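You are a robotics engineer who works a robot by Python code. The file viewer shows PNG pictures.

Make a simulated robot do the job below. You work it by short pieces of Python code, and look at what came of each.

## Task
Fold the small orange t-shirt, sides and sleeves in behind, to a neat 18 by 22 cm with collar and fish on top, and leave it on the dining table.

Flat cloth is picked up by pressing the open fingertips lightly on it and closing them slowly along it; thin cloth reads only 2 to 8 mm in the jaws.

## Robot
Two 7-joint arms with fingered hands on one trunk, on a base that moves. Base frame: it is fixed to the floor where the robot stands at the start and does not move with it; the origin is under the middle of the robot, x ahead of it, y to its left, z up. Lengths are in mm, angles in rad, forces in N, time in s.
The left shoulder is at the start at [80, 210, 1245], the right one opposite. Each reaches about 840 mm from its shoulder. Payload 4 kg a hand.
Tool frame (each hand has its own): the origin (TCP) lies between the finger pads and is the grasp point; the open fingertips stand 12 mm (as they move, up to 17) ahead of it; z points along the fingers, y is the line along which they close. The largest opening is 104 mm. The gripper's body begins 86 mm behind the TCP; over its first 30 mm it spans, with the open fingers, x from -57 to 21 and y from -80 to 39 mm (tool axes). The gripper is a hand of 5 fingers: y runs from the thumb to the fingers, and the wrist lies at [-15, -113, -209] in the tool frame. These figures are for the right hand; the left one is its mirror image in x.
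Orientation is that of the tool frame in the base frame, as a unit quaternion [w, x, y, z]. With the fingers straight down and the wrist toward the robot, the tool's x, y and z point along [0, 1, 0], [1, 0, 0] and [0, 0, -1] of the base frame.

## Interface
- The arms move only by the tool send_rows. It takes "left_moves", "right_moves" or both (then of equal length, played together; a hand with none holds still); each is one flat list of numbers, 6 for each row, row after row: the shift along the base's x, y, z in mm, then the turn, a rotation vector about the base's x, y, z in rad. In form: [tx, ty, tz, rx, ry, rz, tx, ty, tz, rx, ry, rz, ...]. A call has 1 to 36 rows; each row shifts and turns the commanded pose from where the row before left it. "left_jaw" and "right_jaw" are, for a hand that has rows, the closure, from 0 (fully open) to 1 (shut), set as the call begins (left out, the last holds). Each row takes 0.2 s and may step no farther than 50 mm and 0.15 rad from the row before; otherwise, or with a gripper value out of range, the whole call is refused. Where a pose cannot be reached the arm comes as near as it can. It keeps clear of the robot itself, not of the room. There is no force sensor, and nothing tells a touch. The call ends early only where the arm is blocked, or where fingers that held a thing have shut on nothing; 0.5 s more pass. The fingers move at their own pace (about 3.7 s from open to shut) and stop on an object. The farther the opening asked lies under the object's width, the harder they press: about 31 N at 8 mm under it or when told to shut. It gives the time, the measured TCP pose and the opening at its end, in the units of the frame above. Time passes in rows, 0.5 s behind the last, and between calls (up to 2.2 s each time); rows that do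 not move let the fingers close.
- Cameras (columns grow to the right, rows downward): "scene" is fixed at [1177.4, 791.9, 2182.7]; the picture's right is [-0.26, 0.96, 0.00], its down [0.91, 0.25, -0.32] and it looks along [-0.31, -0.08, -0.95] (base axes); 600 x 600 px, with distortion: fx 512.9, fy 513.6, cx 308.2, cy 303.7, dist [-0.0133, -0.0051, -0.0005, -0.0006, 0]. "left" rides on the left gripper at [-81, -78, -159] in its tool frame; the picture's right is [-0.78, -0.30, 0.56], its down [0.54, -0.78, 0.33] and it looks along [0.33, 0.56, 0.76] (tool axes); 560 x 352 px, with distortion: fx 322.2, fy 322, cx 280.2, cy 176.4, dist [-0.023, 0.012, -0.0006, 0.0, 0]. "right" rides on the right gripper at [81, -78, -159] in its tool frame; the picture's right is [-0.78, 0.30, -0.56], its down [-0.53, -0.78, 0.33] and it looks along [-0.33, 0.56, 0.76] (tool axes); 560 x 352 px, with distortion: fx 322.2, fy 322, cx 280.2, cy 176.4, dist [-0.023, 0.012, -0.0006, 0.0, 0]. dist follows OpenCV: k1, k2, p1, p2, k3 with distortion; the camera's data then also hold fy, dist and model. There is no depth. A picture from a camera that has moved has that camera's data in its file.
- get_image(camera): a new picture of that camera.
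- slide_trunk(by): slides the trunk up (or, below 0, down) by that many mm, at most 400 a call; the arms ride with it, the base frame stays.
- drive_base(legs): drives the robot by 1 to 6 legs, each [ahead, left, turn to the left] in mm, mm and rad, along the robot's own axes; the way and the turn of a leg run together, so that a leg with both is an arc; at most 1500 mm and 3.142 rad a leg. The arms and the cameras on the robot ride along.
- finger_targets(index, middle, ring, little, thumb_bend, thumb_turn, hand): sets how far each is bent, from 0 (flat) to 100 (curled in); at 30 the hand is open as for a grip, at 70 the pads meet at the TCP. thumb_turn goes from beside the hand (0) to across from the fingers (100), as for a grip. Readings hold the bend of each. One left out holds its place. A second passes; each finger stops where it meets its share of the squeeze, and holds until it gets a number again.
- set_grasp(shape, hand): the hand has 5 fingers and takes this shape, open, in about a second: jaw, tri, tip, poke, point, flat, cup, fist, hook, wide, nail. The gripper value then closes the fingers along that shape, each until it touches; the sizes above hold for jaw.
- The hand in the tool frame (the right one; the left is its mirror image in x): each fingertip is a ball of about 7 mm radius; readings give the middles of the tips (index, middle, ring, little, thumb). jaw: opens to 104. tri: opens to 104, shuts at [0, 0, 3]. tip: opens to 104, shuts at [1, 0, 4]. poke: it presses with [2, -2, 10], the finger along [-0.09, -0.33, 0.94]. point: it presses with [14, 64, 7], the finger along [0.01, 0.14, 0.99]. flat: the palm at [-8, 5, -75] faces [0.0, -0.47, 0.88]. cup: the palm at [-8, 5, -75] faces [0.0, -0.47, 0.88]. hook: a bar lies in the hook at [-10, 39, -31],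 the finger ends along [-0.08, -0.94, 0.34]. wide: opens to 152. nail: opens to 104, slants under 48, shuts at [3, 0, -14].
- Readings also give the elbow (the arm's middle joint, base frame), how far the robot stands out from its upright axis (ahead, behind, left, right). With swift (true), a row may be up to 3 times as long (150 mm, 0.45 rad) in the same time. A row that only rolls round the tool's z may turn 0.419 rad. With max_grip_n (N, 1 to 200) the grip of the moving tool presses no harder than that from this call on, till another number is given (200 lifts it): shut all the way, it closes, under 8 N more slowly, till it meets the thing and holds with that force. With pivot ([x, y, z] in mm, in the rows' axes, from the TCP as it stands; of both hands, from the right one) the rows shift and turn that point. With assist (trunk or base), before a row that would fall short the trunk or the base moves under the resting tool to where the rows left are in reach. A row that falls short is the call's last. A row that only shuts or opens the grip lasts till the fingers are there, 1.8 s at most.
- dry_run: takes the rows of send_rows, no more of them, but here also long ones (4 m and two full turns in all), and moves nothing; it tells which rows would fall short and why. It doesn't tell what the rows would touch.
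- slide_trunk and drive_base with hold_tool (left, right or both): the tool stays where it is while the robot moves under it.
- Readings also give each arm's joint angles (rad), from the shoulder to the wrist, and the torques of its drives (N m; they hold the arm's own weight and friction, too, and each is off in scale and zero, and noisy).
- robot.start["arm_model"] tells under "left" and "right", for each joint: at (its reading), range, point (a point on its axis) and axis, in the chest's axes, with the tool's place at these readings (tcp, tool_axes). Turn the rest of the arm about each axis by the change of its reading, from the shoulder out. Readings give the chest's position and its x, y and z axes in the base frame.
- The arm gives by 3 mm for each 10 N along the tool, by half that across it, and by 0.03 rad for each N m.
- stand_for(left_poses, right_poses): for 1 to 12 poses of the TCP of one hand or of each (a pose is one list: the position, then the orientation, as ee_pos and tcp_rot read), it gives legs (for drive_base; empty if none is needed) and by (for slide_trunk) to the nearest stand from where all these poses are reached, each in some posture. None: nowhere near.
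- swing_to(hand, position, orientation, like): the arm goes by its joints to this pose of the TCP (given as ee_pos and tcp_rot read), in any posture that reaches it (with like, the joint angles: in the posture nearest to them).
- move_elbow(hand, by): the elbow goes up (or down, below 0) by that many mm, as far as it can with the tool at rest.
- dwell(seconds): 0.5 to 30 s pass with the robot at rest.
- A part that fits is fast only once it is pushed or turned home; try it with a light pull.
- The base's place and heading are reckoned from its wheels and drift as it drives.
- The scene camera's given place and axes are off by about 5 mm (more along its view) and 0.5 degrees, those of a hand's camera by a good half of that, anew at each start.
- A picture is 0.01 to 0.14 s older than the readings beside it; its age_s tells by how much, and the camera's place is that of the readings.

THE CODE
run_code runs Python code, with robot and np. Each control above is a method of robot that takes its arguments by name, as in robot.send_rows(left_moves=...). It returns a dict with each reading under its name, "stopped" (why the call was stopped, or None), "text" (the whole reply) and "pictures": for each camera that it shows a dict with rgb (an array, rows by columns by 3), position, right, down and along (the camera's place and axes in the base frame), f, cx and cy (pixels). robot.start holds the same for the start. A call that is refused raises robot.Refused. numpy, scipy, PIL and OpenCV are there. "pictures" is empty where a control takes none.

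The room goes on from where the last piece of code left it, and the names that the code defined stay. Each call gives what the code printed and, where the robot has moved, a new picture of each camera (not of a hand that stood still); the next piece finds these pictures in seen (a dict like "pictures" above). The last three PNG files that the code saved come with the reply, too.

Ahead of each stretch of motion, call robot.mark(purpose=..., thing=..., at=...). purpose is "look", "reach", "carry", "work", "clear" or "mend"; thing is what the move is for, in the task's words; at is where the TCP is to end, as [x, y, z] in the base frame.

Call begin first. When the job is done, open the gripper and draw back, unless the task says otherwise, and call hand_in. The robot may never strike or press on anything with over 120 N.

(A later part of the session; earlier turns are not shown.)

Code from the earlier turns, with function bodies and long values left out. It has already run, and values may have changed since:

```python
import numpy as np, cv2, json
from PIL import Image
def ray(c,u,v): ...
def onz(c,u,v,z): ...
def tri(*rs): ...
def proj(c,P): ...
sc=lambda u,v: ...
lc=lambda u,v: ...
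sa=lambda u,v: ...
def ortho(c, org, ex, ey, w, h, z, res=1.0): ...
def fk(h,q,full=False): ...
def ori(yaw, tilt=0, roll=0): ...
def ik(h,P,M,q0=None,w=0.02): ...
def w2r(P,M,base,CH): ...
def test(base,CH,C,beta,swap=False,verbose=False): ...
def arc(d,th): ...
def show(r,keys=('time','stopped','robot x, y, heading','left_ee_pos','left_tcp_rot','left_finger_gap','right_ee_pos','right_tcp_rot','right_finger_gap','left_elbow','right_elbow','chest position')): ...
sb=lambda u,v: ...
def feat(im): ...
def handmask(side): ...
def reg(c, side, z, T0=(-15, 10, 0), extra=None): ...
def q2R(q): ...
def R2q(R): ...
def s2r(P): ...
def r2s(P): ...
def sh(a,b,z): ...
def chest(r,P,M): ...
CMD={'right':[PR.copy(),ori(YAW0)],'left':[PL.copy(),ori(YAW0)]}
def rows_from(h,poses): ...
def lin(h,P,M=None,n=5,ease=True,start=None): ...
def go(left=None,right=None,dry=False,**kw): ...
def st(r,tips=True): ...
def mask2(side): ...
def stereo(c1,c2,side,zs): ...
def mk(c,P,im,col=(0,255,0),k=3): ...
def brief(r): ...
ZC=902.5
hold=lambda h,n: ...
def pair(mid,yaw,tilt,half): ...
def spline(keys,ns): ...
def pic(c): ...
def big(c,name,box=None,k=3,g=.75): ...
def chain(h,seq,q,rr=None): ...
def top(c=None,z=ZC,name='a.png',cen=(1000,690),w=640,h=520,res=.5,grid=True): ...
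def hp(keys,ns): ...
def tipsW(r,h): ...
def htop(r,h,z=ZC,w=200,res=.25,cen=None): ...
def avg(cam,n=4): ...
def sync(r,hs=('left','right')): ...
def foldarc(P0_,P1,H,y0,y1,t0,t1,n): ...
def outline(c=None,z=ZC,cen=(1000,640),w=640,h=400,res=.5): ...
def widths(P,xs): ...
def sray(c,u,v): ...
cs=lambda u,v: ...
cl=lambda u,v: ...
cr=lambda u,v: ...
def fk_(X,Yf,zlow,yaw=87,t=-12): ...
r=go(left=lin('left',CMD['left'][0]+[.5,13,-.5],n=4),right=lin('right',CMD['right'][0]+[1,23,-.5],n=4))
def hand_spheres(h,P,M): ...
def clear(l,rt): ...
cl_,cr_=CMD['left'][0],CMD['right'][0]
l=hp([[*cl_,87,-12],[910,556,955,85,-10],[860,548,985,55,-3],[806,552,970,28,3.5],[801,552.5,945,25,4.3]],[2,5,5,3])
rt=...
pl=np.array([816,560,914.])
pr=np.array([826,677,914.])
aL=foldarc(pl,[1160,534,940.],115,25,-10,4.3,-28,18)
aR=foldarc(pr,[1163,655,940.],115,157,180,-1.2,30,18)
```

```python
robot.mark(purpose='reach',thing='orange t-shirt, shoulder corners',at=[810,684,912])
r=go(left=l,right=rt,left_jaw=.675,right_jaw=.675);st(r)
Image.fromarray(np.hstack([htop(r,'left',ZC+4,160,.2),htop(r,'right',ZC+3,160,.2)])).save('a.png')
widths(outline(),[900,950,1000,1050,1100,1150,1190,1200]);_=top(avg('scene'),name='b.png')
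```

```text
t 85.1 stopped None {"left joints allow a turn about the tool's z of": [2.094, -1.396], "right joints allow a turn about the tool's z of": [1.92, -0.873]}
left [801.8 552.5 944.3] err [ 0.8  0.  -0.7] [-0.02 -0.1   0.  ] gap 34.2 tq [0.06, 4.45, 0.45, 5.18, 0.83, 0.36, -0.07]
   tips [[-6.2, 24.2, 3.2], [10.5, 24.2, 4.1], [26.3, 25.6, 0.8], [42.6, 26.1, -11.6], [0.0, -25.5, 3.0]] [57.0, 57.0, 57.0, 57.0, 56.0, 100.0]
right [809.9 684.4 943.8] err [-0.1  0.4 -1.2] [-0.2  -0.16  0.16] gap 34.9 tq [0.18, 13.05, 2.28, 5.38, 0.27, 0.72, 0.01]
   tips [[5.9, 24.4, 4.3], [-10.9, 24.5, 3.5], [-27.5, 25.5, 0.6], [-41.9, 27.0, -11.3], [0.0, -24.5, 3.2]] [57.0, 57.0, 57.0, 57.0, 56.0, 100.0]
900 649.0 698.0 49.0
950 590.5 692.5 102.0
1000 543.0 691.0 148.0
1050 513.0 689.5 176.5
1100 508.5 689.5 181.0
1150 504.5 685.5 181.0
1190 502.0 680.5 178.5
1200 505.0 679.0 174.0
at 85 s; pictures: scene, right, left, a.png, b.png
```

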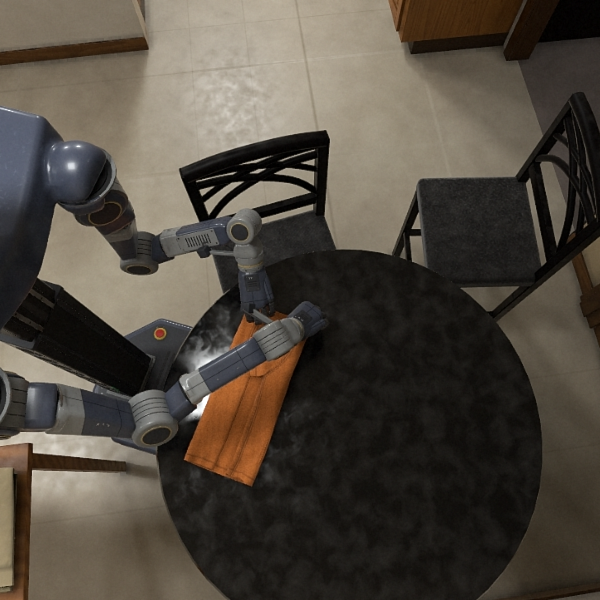

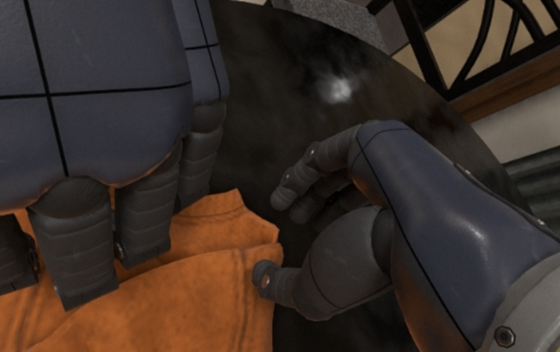

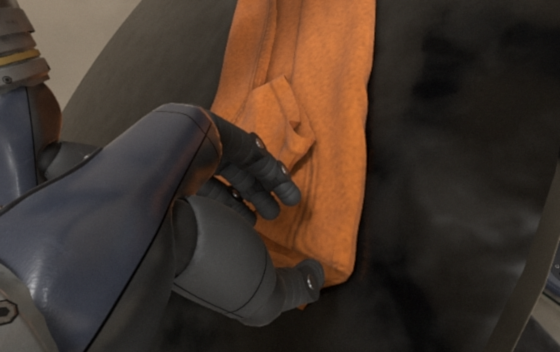

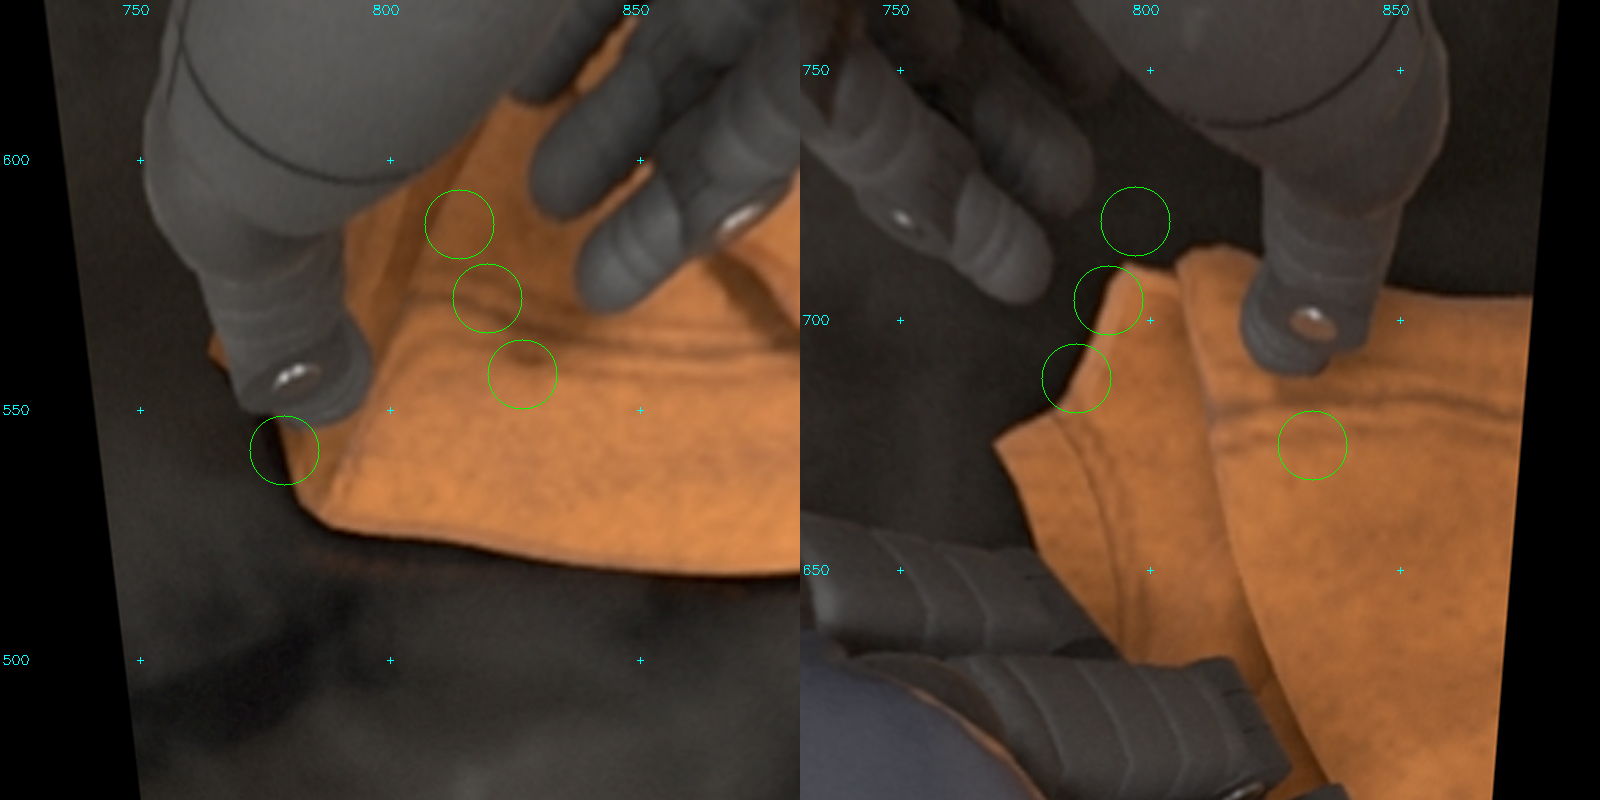

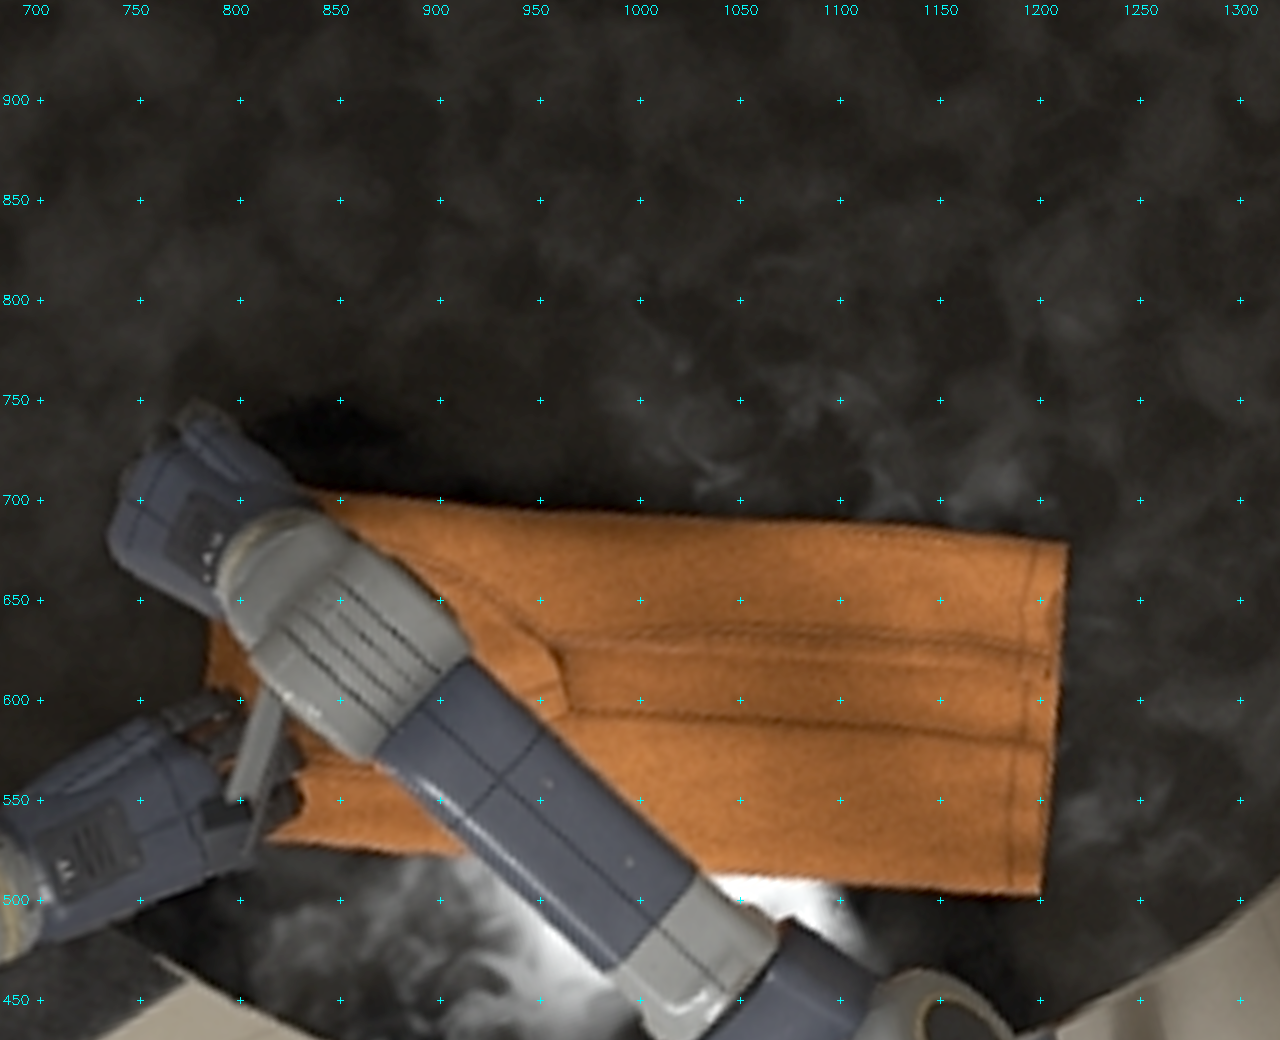

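```python
CMD['left'][0]=CMD['left'][0]+[0,0,-.6];CMD['right'][0]=CMD['right'][0]+[0,0,-1.1]
l=hp([[*CMD['left'][0],25,4.3],[800.5,552,921,25,4.3],[800.5,552,910.5,25,4.3]],[3,3])
rt=hp([[*CMD['right'][0],157,-1.2],[810.5,683,921,157,-1.2],[810.5,683,910.5,157,-1.2]],[3,3])
r=go(left=l,right=rt);st(r)
print(tipsW(r,'left'),tipsW(r,'right'))
big(avg('left'),'a.png',(220,130,400,340),6,.6);big(avg('right'),'b.png',(160,130,340,340),6,.55)
```

```text
t 86.8 stopped None {"left joints allow a turn about the tool's z of": [2.094, -1.047], "right joints allow a turn about the tool's z of": [1.92, -0.698]}
left [800.9 551.3 913.6] err [ 0.4 -0.7  3.1] [-0.02 -0.1   0.  ] gap 34.6 tq [-0.3, 3.49, -0.25, 3.05, 0.08, -0.06, -0.04]
   tips [[-6.2, 24.2, 3.2], [10.5, 24.2, 4.1], [26.3, 25.6, 0.8], [42.6, 26.1, -11.6], [0.2, -23.5, 2.4]] [57.0, 57.0, 57.0, 57.0, 56.0, 100.0]
right [809.6 683.5 914.2] err [-0.9  0.5  3.7] [-0.05 -0.2   0.16] gap 34.1 tq [-0.18, 10.09, 1.16, 2.59, -0.04, 0.14, -0.05]
   tips [[5.9, 24.4, 4.3], [-10.9, 24.5, 3.5], [-27.5, 25.5, 0.6], [-41.9, 27.0, -11.3], [-0.6, -25.6, 3.0]] [57.0, 57.0, 57.0, 57.0, 57.0, 100.0]
[[825.61 555.98 912.27]
 [818.62 571.14 911.35]
 [812.97 585.95 914.73]
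 [805.67 600.54 927.12]
 [779.75 541.65 909.41]] [[784.93 687.49 909.3 ]
 [791.34 703.02 910.11]
 [796.8  718.73 912.99]
 [800.73 732.69 924.86]
 [833.49 674.09 911.83]]
at 87 s; pictures: scene, right, left, a.png, b.png
```

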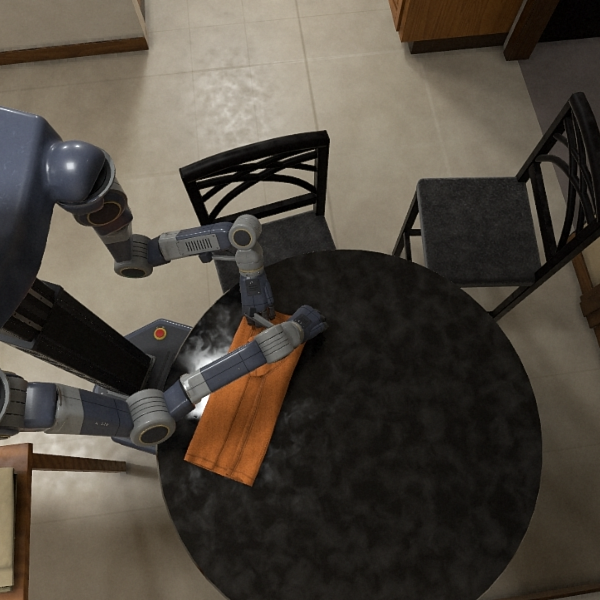

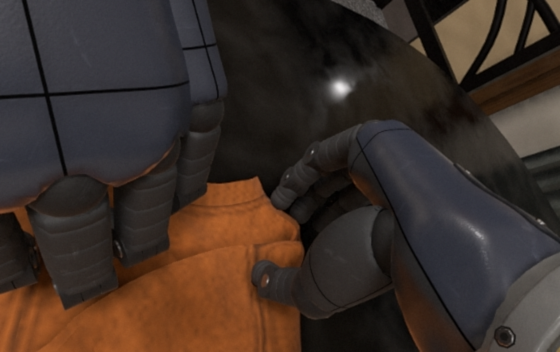

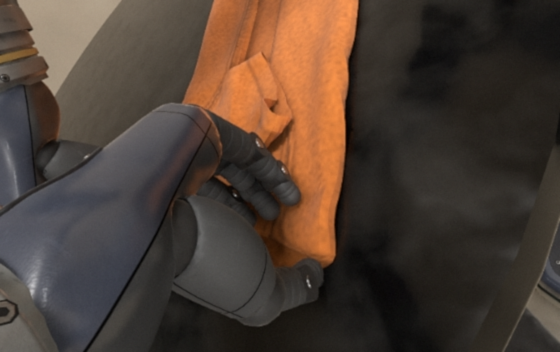

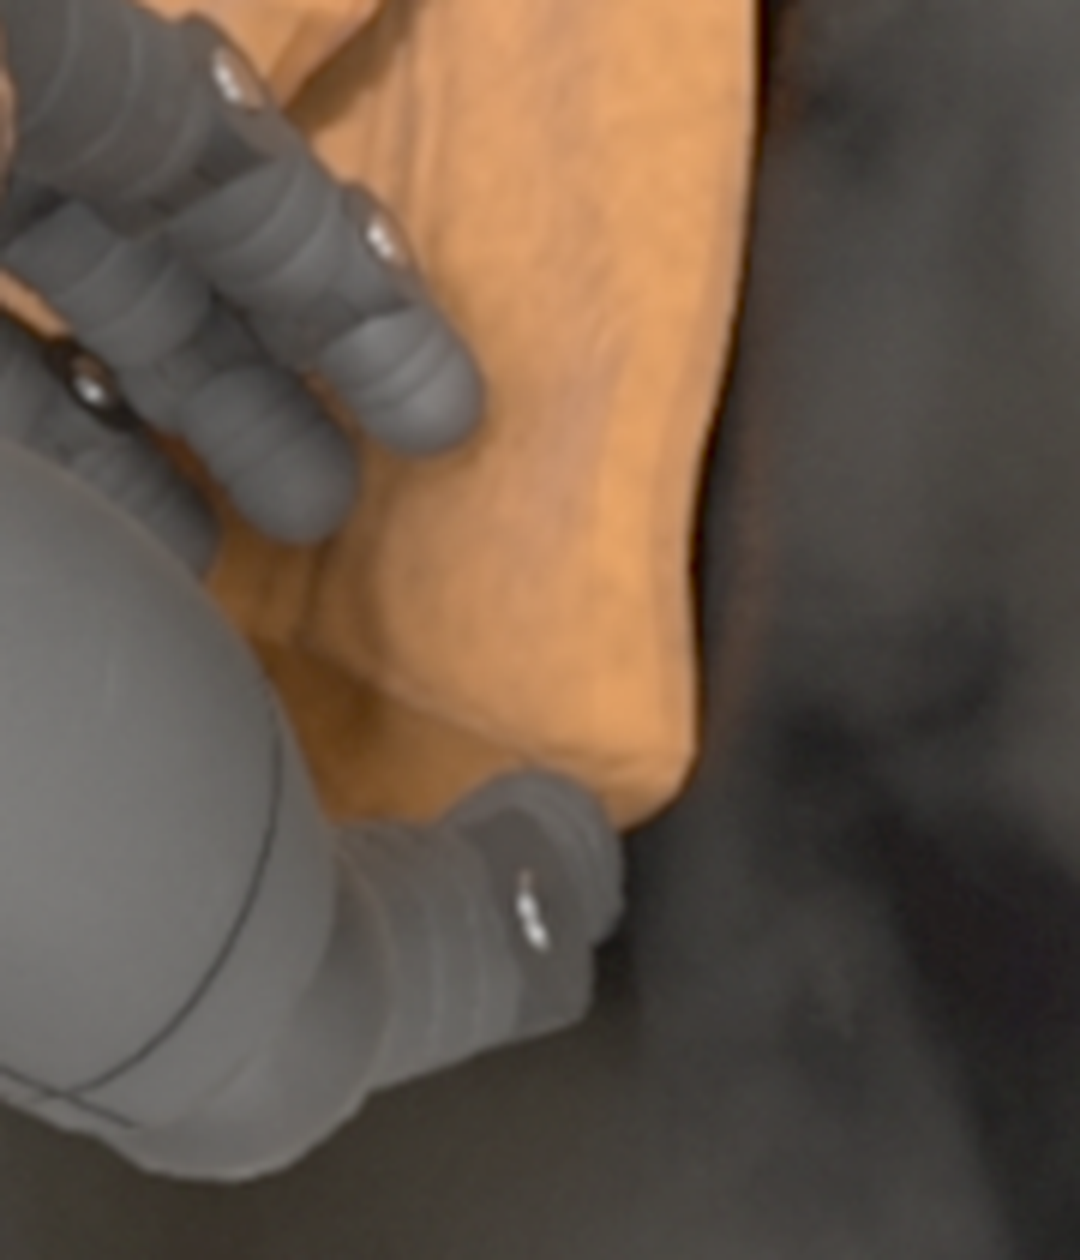

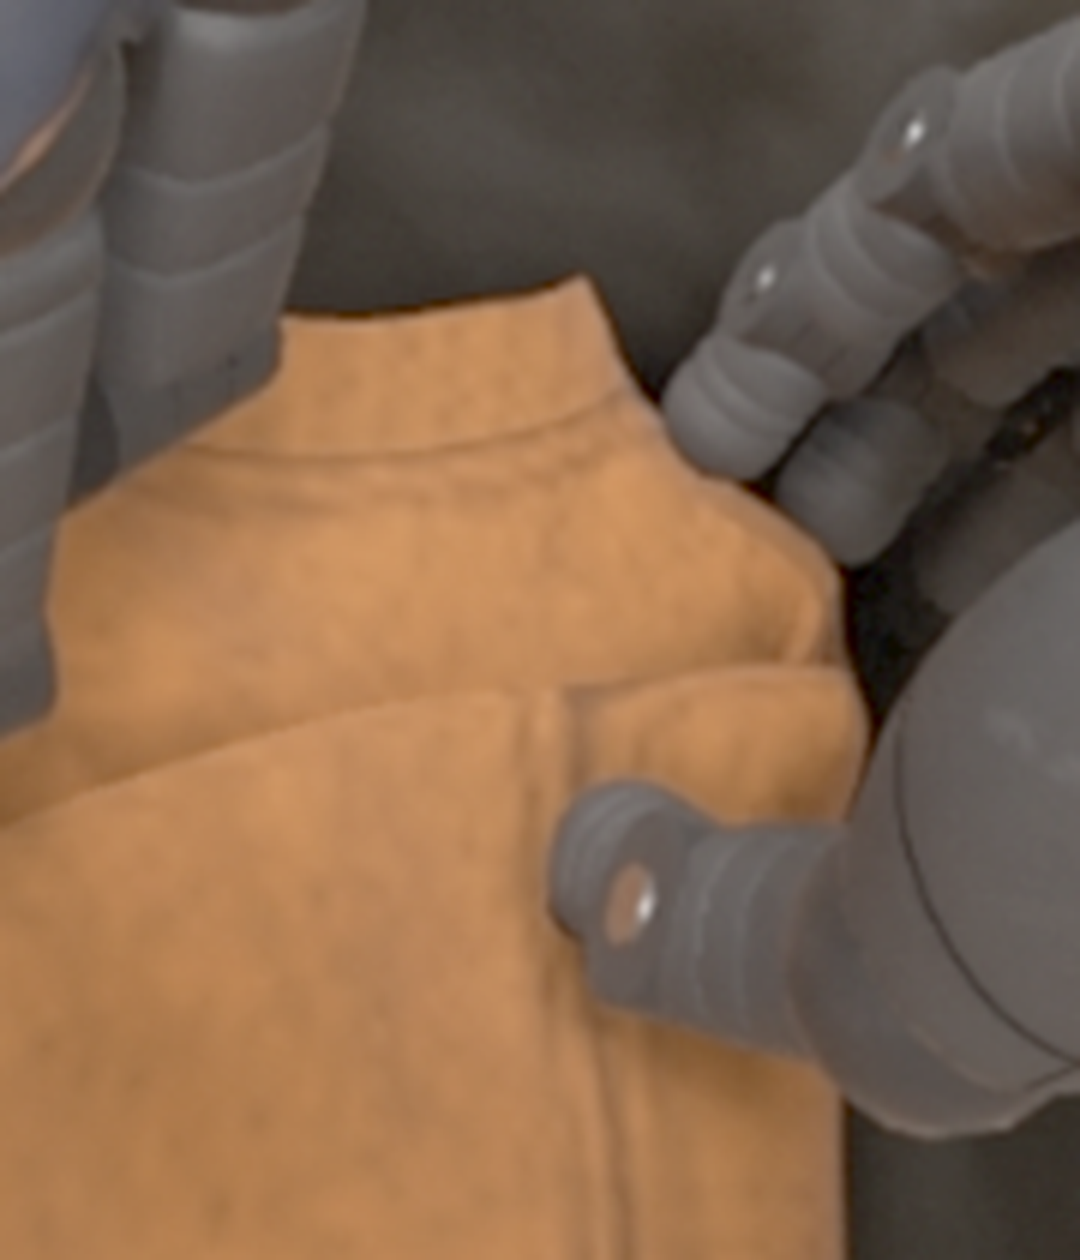

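```python
robot.mark(purpose='work',thing='orange t-shirt, pinch the shoulder corners',at=[822,678,911])
r=go(left=[(np.array([800.5,552,910.8]),ori(25,3.0))],right=[(np.array([810.5,683,911.0]),ori(157,-2.2))]);st(r)
print(tipsW(r,'left')[:,2],tipsW(r,'right')[:,2])
```

```text
t 87.6 stopped None {"left joints allow a turn about the tool's z of": [2.094, -1.047], "right joints allow a turn about the tool's z of": [1.92, -0.698]}
left [801.2 552.  913.7] err [0.7 0.  2.9] [ 0.38 -0.24  0.01] gap 32.9 tq [0.71, 2.78, 0.74, 3.52, 0.12, 0.16, -0.12]
   tips [[-6.6, 23.2, 3.4], [10.5, 24.2, 4.1], [26.3, 25.6, 0.8], [42.6, 26.1, -11.6], [-0.4, -24.7, 2.4]] [57.0, 57.0, 57.0, 57.0, 57.0, 100.0]
right [809.9 683.4 914.1] err [-0.6  0.4  3.1] [ 0.02 -0.04  0.16] gap 33.2 tq [0.31, 10.07, 1.27, 3.4, 0.05, 0.29, -0.09]
   tips [[5.9, 24.4, 4.3], [-10.9, 24.5, 3.5], [-27.5, 25.5, 0.6], [-41.9, 27.0, -11.3], [-0.9, -25.1, 2.8]] [57.0, 57.0, 57.0, 57.0, 58.0, 100.0]
[911.64 911.08 914.52 927.   909.85] [908.85 909.66 912.53 924.37 912.28]
at 88 s; pictures: scene
```

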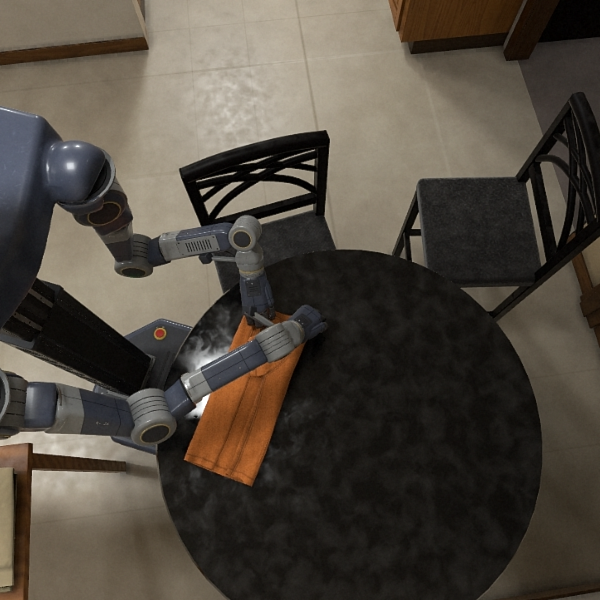

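```python
uL=np.array([np.cos(np.radians(25)),np.sin(np.radians(25)),0]);uR=-np.array([np.cos(np.radians(157)),np.sin(np.radians(157)),0])
l=lin('left',CMD['left'][0]+12*uL,n=5,ease=False);rt=lin('right',CMD['right'][0]+12*uR,n=5,ease=False)
l+=[l[-1]]*2;rt+=[rt[-1]]*2
r=go(left=l,right=rt,left_jaw=1,right_jaw=1,max_grip_n=18);st(r)
big(avg('left'),'a.png',(220,130,400,340),6,.6);big(avg('right'),'b.png',(160,130,340,340),6,.55)
```

```text
t 89.7 stopped None {"left joints allow a turn about the tool's z of": [2.094, -1.222], "right joints allow a turn about the tool's z of": [1.92, -0.873]}
left [812.8 556.9 914.7] err [ 1.42 -0.17  3.9 ] [ 0.19 -0.11  0.01] gap 0.0 tq [0.67, 2.78, 0.3, 3.25, 0.04, 0.39, -0.18]
   tips [[-4.2, 4.6, 5.0], [10.7, 5.3, 3.8], [28.1, -0.6, -0.1], [42.5, 2.3, -12.3], [1.6, -10.3, 3.9]] [68.0, 70.0, 72.0, 72.0, 70.0, 100.0]
right [820.6 678.9 914.8] err [-0.95  0.59  3.8 ] [0.06 0.12 0.16] gap 0.0 tq [0.35, 10.07, 1.29, 3.44, 0.06, 0.46, -0.1]
   tips [[4.9, 1.7, 3.8], [-10.6, 3.8, 4.5], [-28.2, -0.2, -0.4], [-42.3, 2.1, -11.6], [0.1, -9.4, 2.7]] [71.0, 71.0, 72.0, 72.0, 69.0, 100.0]
at 91 s; pictures: scene, right, left, a.png, b.png
```

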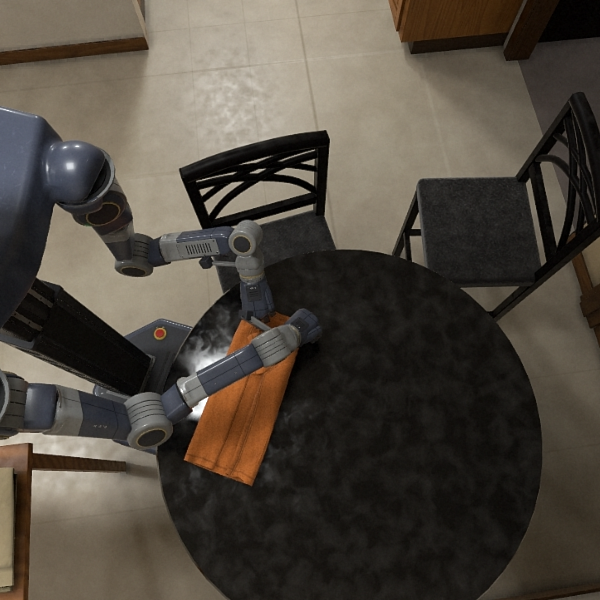

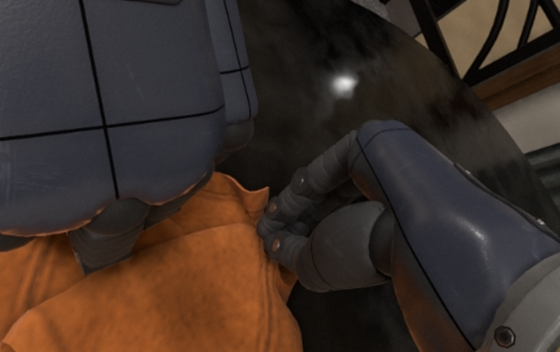

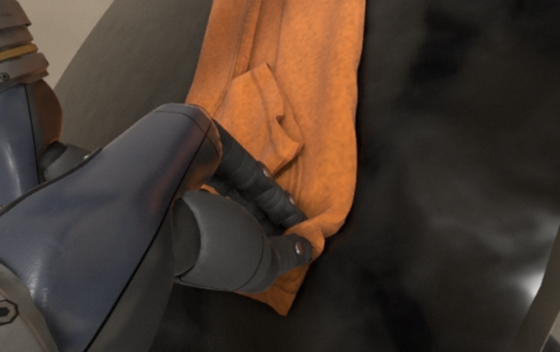

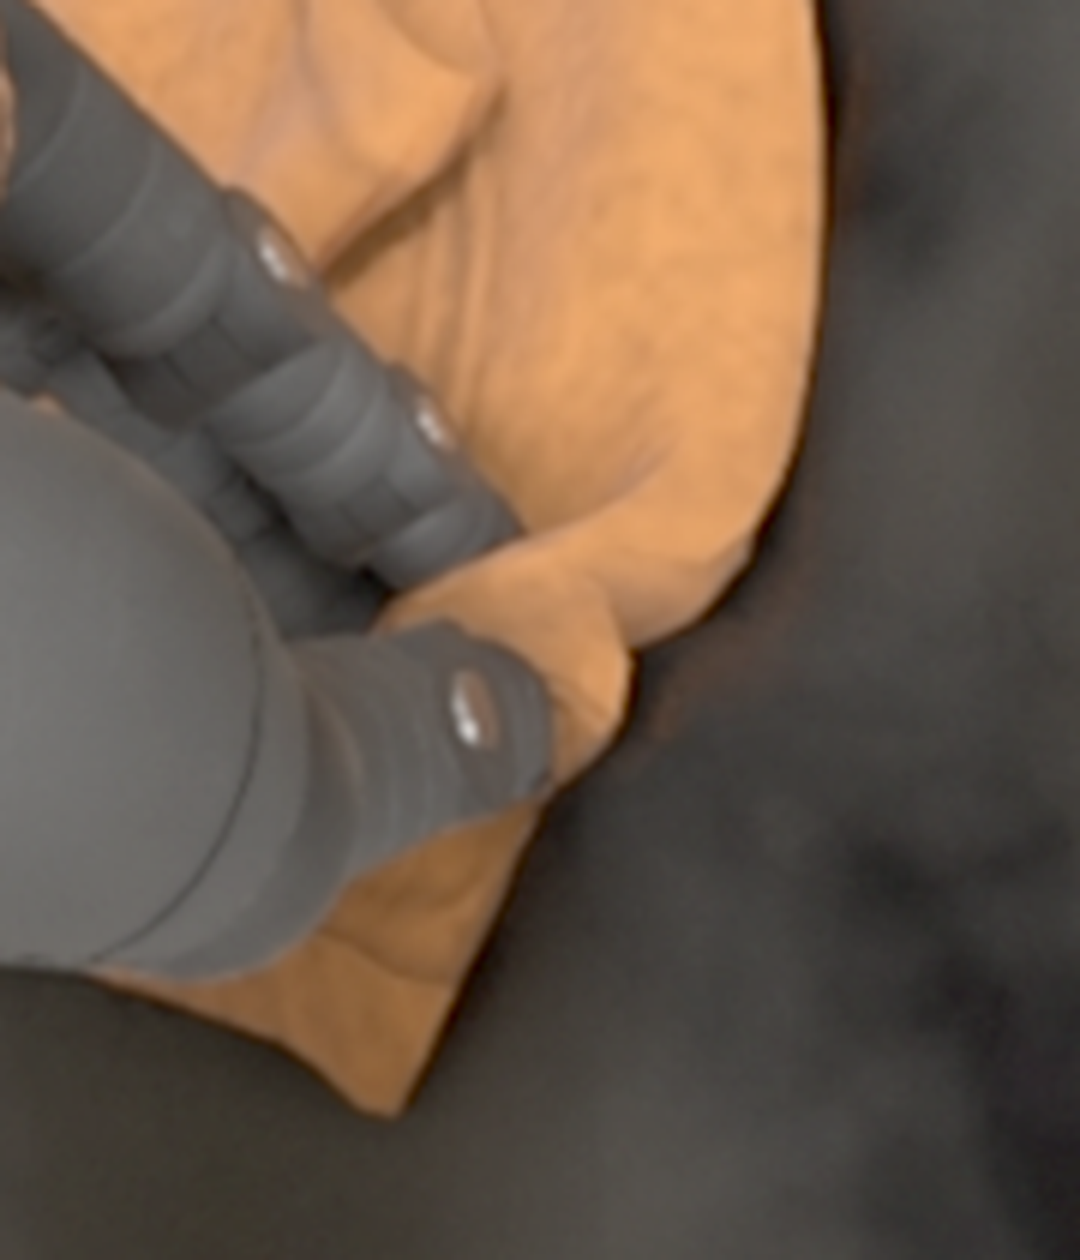

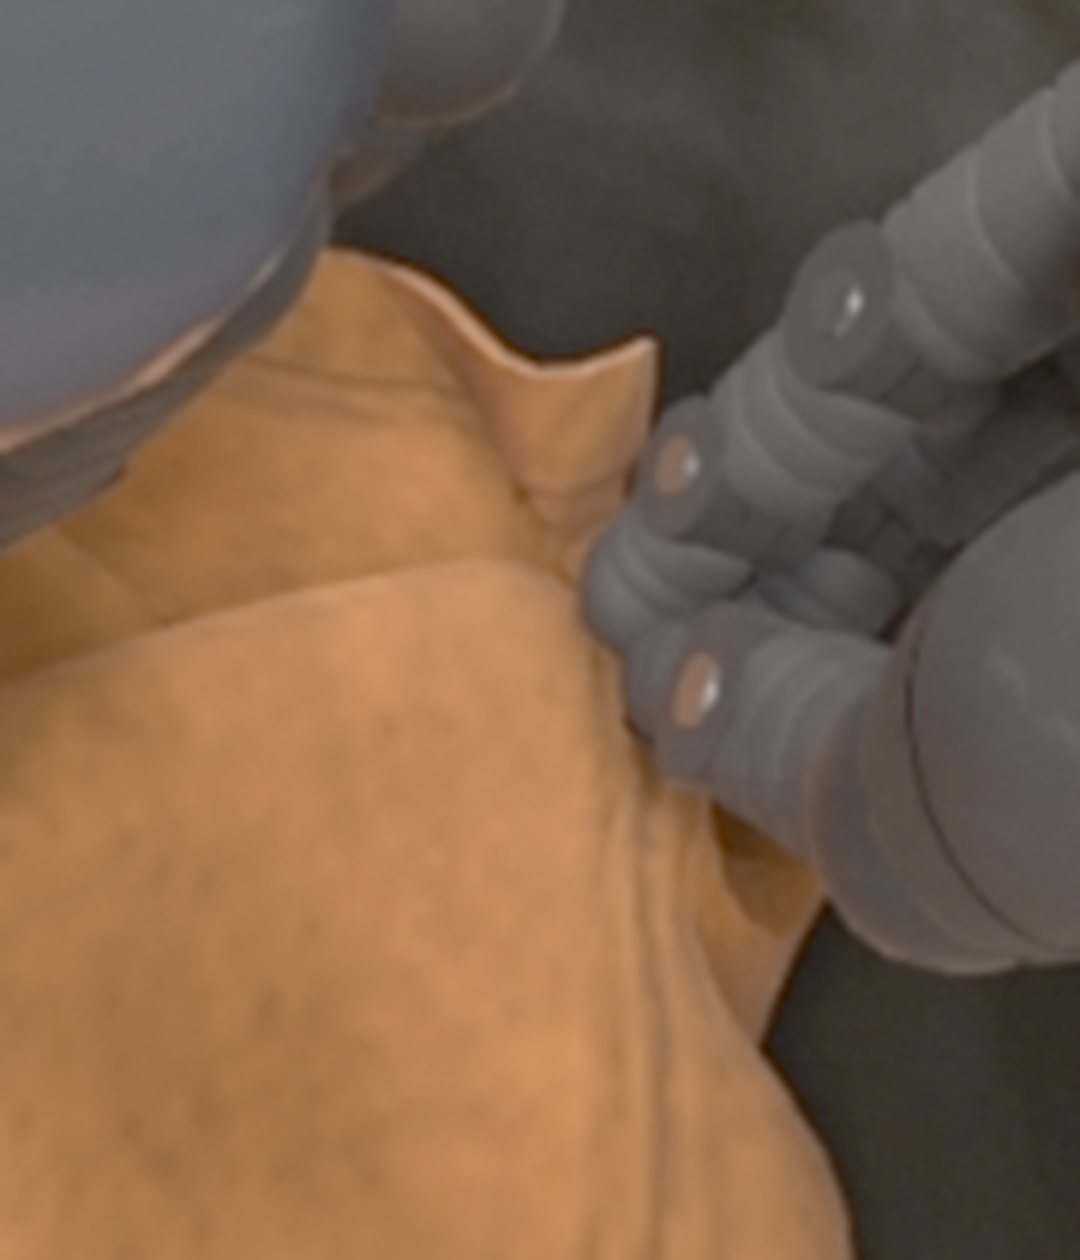

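```python
robot.mark(purpose='work',thing='orange t-shirt, fold the collar half over onto the hem half',at=[1163,655,938])
l=lin('left',[814,556,945],ori(24,2),n=3);rt=lin('right',[824,679,945],ori(158,-1),n=3)
r=go(left=l,right=rt);st(r)
big(avg('left'),'a.png',(200,100,420,352),5,.6);big(avg('right'),'b.png',(120,100,340,352),5,.55)
```

```text
t 92.4 stopped None {"left joints allow a turn about the tool's z of": [1.92, -2.793], "right joints allow a turn about the tool's z of": [1.745, -0.873]}
left [814.6 555.8 945.4] err [ 0.6 -0.2  0.4] [ 0.07  0.03 -0.01] gap 0.0 tq [0.66, 4.04, 0.69, 5.13, 0.84, 0.38, -0.08]
   tips [[-3.2, 6.1, 5.0], [9.9, 4.8, 4.2], [28.1, -0.6, -0.1], [42.5, 2.3, -12.3], [1.3, -9.3, 3.8]] [67.0, 70.0, 72.0, 72.0, 70.0, 100.0]
right [823.9 679.9 944.9] err [-0.1  0.9 -0.1] [-0.03  0.1  -0.18] gap 0.0 tq [-0.18, 13.31, 1.92, 4.91, 0.17, 0.63, 0.03]
   tips [[8.1, 1.3, 3.2], [-11.7, 5.0, 5.2], [-28.2, -0.2, -0.4], [-42.3, 2.1, -11.6], [0.2, -4.7, 2.2]] [71.0, 70.0, 72.0, 72.0, 73.0, 100.0]
at 92 s; pictures: scene, right, left, a.png, b.png
```

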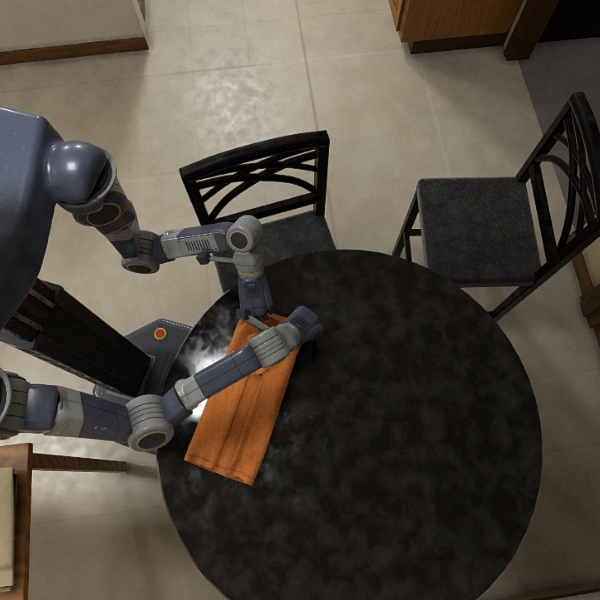

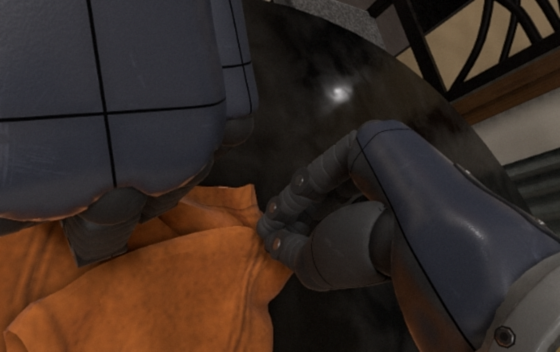

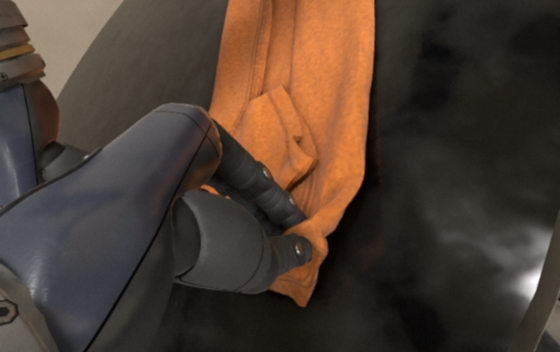

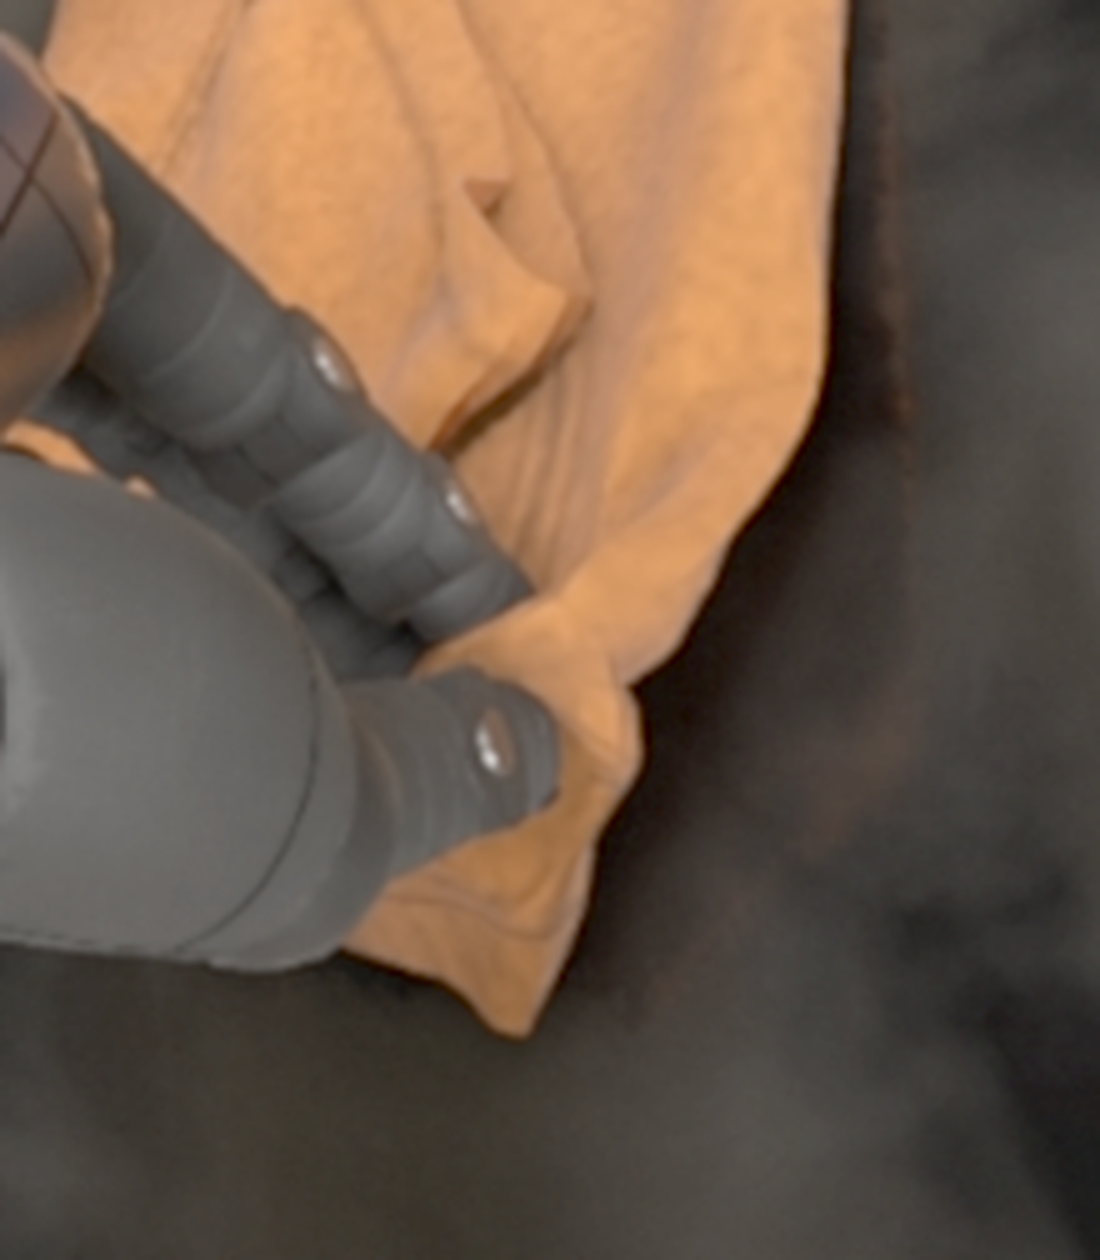

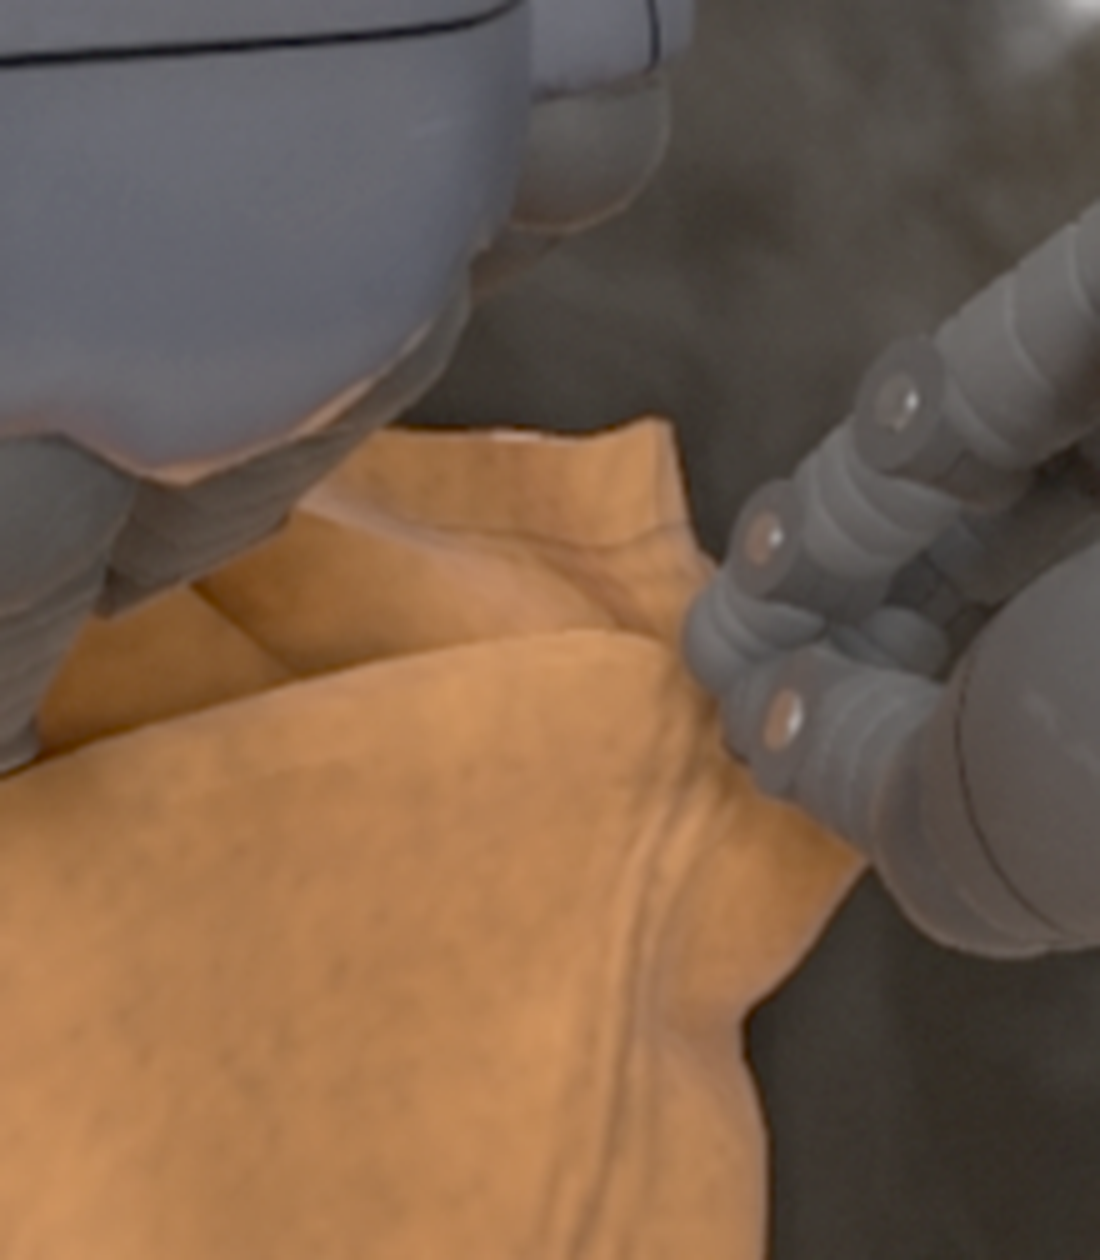

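```python
KL=[[814,556,945,24,2],[850,547,996,19,-2],[915,540,1028,11,-9],[990,534,1034,3,-17],[1065,529,1010,-4,-24],[1120,525.5,975,-8,-28],[1150,523.5,946,-10,-30]]
KR=[[824,679,945,158,-1],[858,680,996,161,3],[922,676,1028,166,10],[997,671,1034,172,18],[1072,666,1010,177,25],[1127,663,975,180,29],[1157,661,946,181,31]]
ns=[3,3,2,2,2,3]
aL=hp(KL,ns);aR=hp(KR,ns)
print(clear(aL,aR));print(go(left=aL,right=aR,dry=True)['text'][:100])
r=go(left=aL[:6],right=aR[:6]);st(r)
big(avg('left'),'a.png',(140,0,560,352),3,.6);big(avg('right'),'b.png',(0,0,420,352),3,.55);big(avg('scene'),'c.png',(170,290,340,500),6,.8)
```

```text
[32, 34, 35, 36, 37, 39, 42, 47, 48, 49, 51, 53, 54, 54, 54]
every row is in reach
left fingertips at the last pose, as now bent (base frame): [[1153.0, 520.0, 9
t 94.6 stopped None {"left joints allow a turn about the tool's z of": [1.745, -1.396], "right joints allow a turn about the tool's z of": [1.571, -2.269]}
left [ 915.9  539.8 1028.3] err [ 0.9 -0.2  0.3] [ 0.07 -0.19 -0.01] gap 0.0 tq [0.41, 6.51, 1.37, 3.9, 0.39, 0.54, -0.03]
   tips [[-3.2, 6.1, 5.0], [9.9, 4.8, 4.2], [28.1, -0.6, -0.1], [42.5, 2.3, -12.3], [1.1, -9.6, 3.8]] [67.0, 71.0, 72.0, 72.0, 70.0, 100.0]
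right [ 921.8  676.8 1027.7] err [-0.2  0.8 -0.3] [-0.16 -0.09  0.15] gap 0.0 tq [0.24, 11.48, 2.24, 4.5, 0.54, 0.81, 0.0]
   tips [[8.8, 1.6, 2.7], [-11.7, 5.0, 5.2], [-28.2, -0.2, -0.4], [-42.3, 2.1, -11.6], [-0.7, -3.1, 1.9]] [71.0, 70.0, 72.0, 72.0, 73.0, 100.0]
at 95 s; pictures: scene, right, left, a.png, b.png, c.png
```

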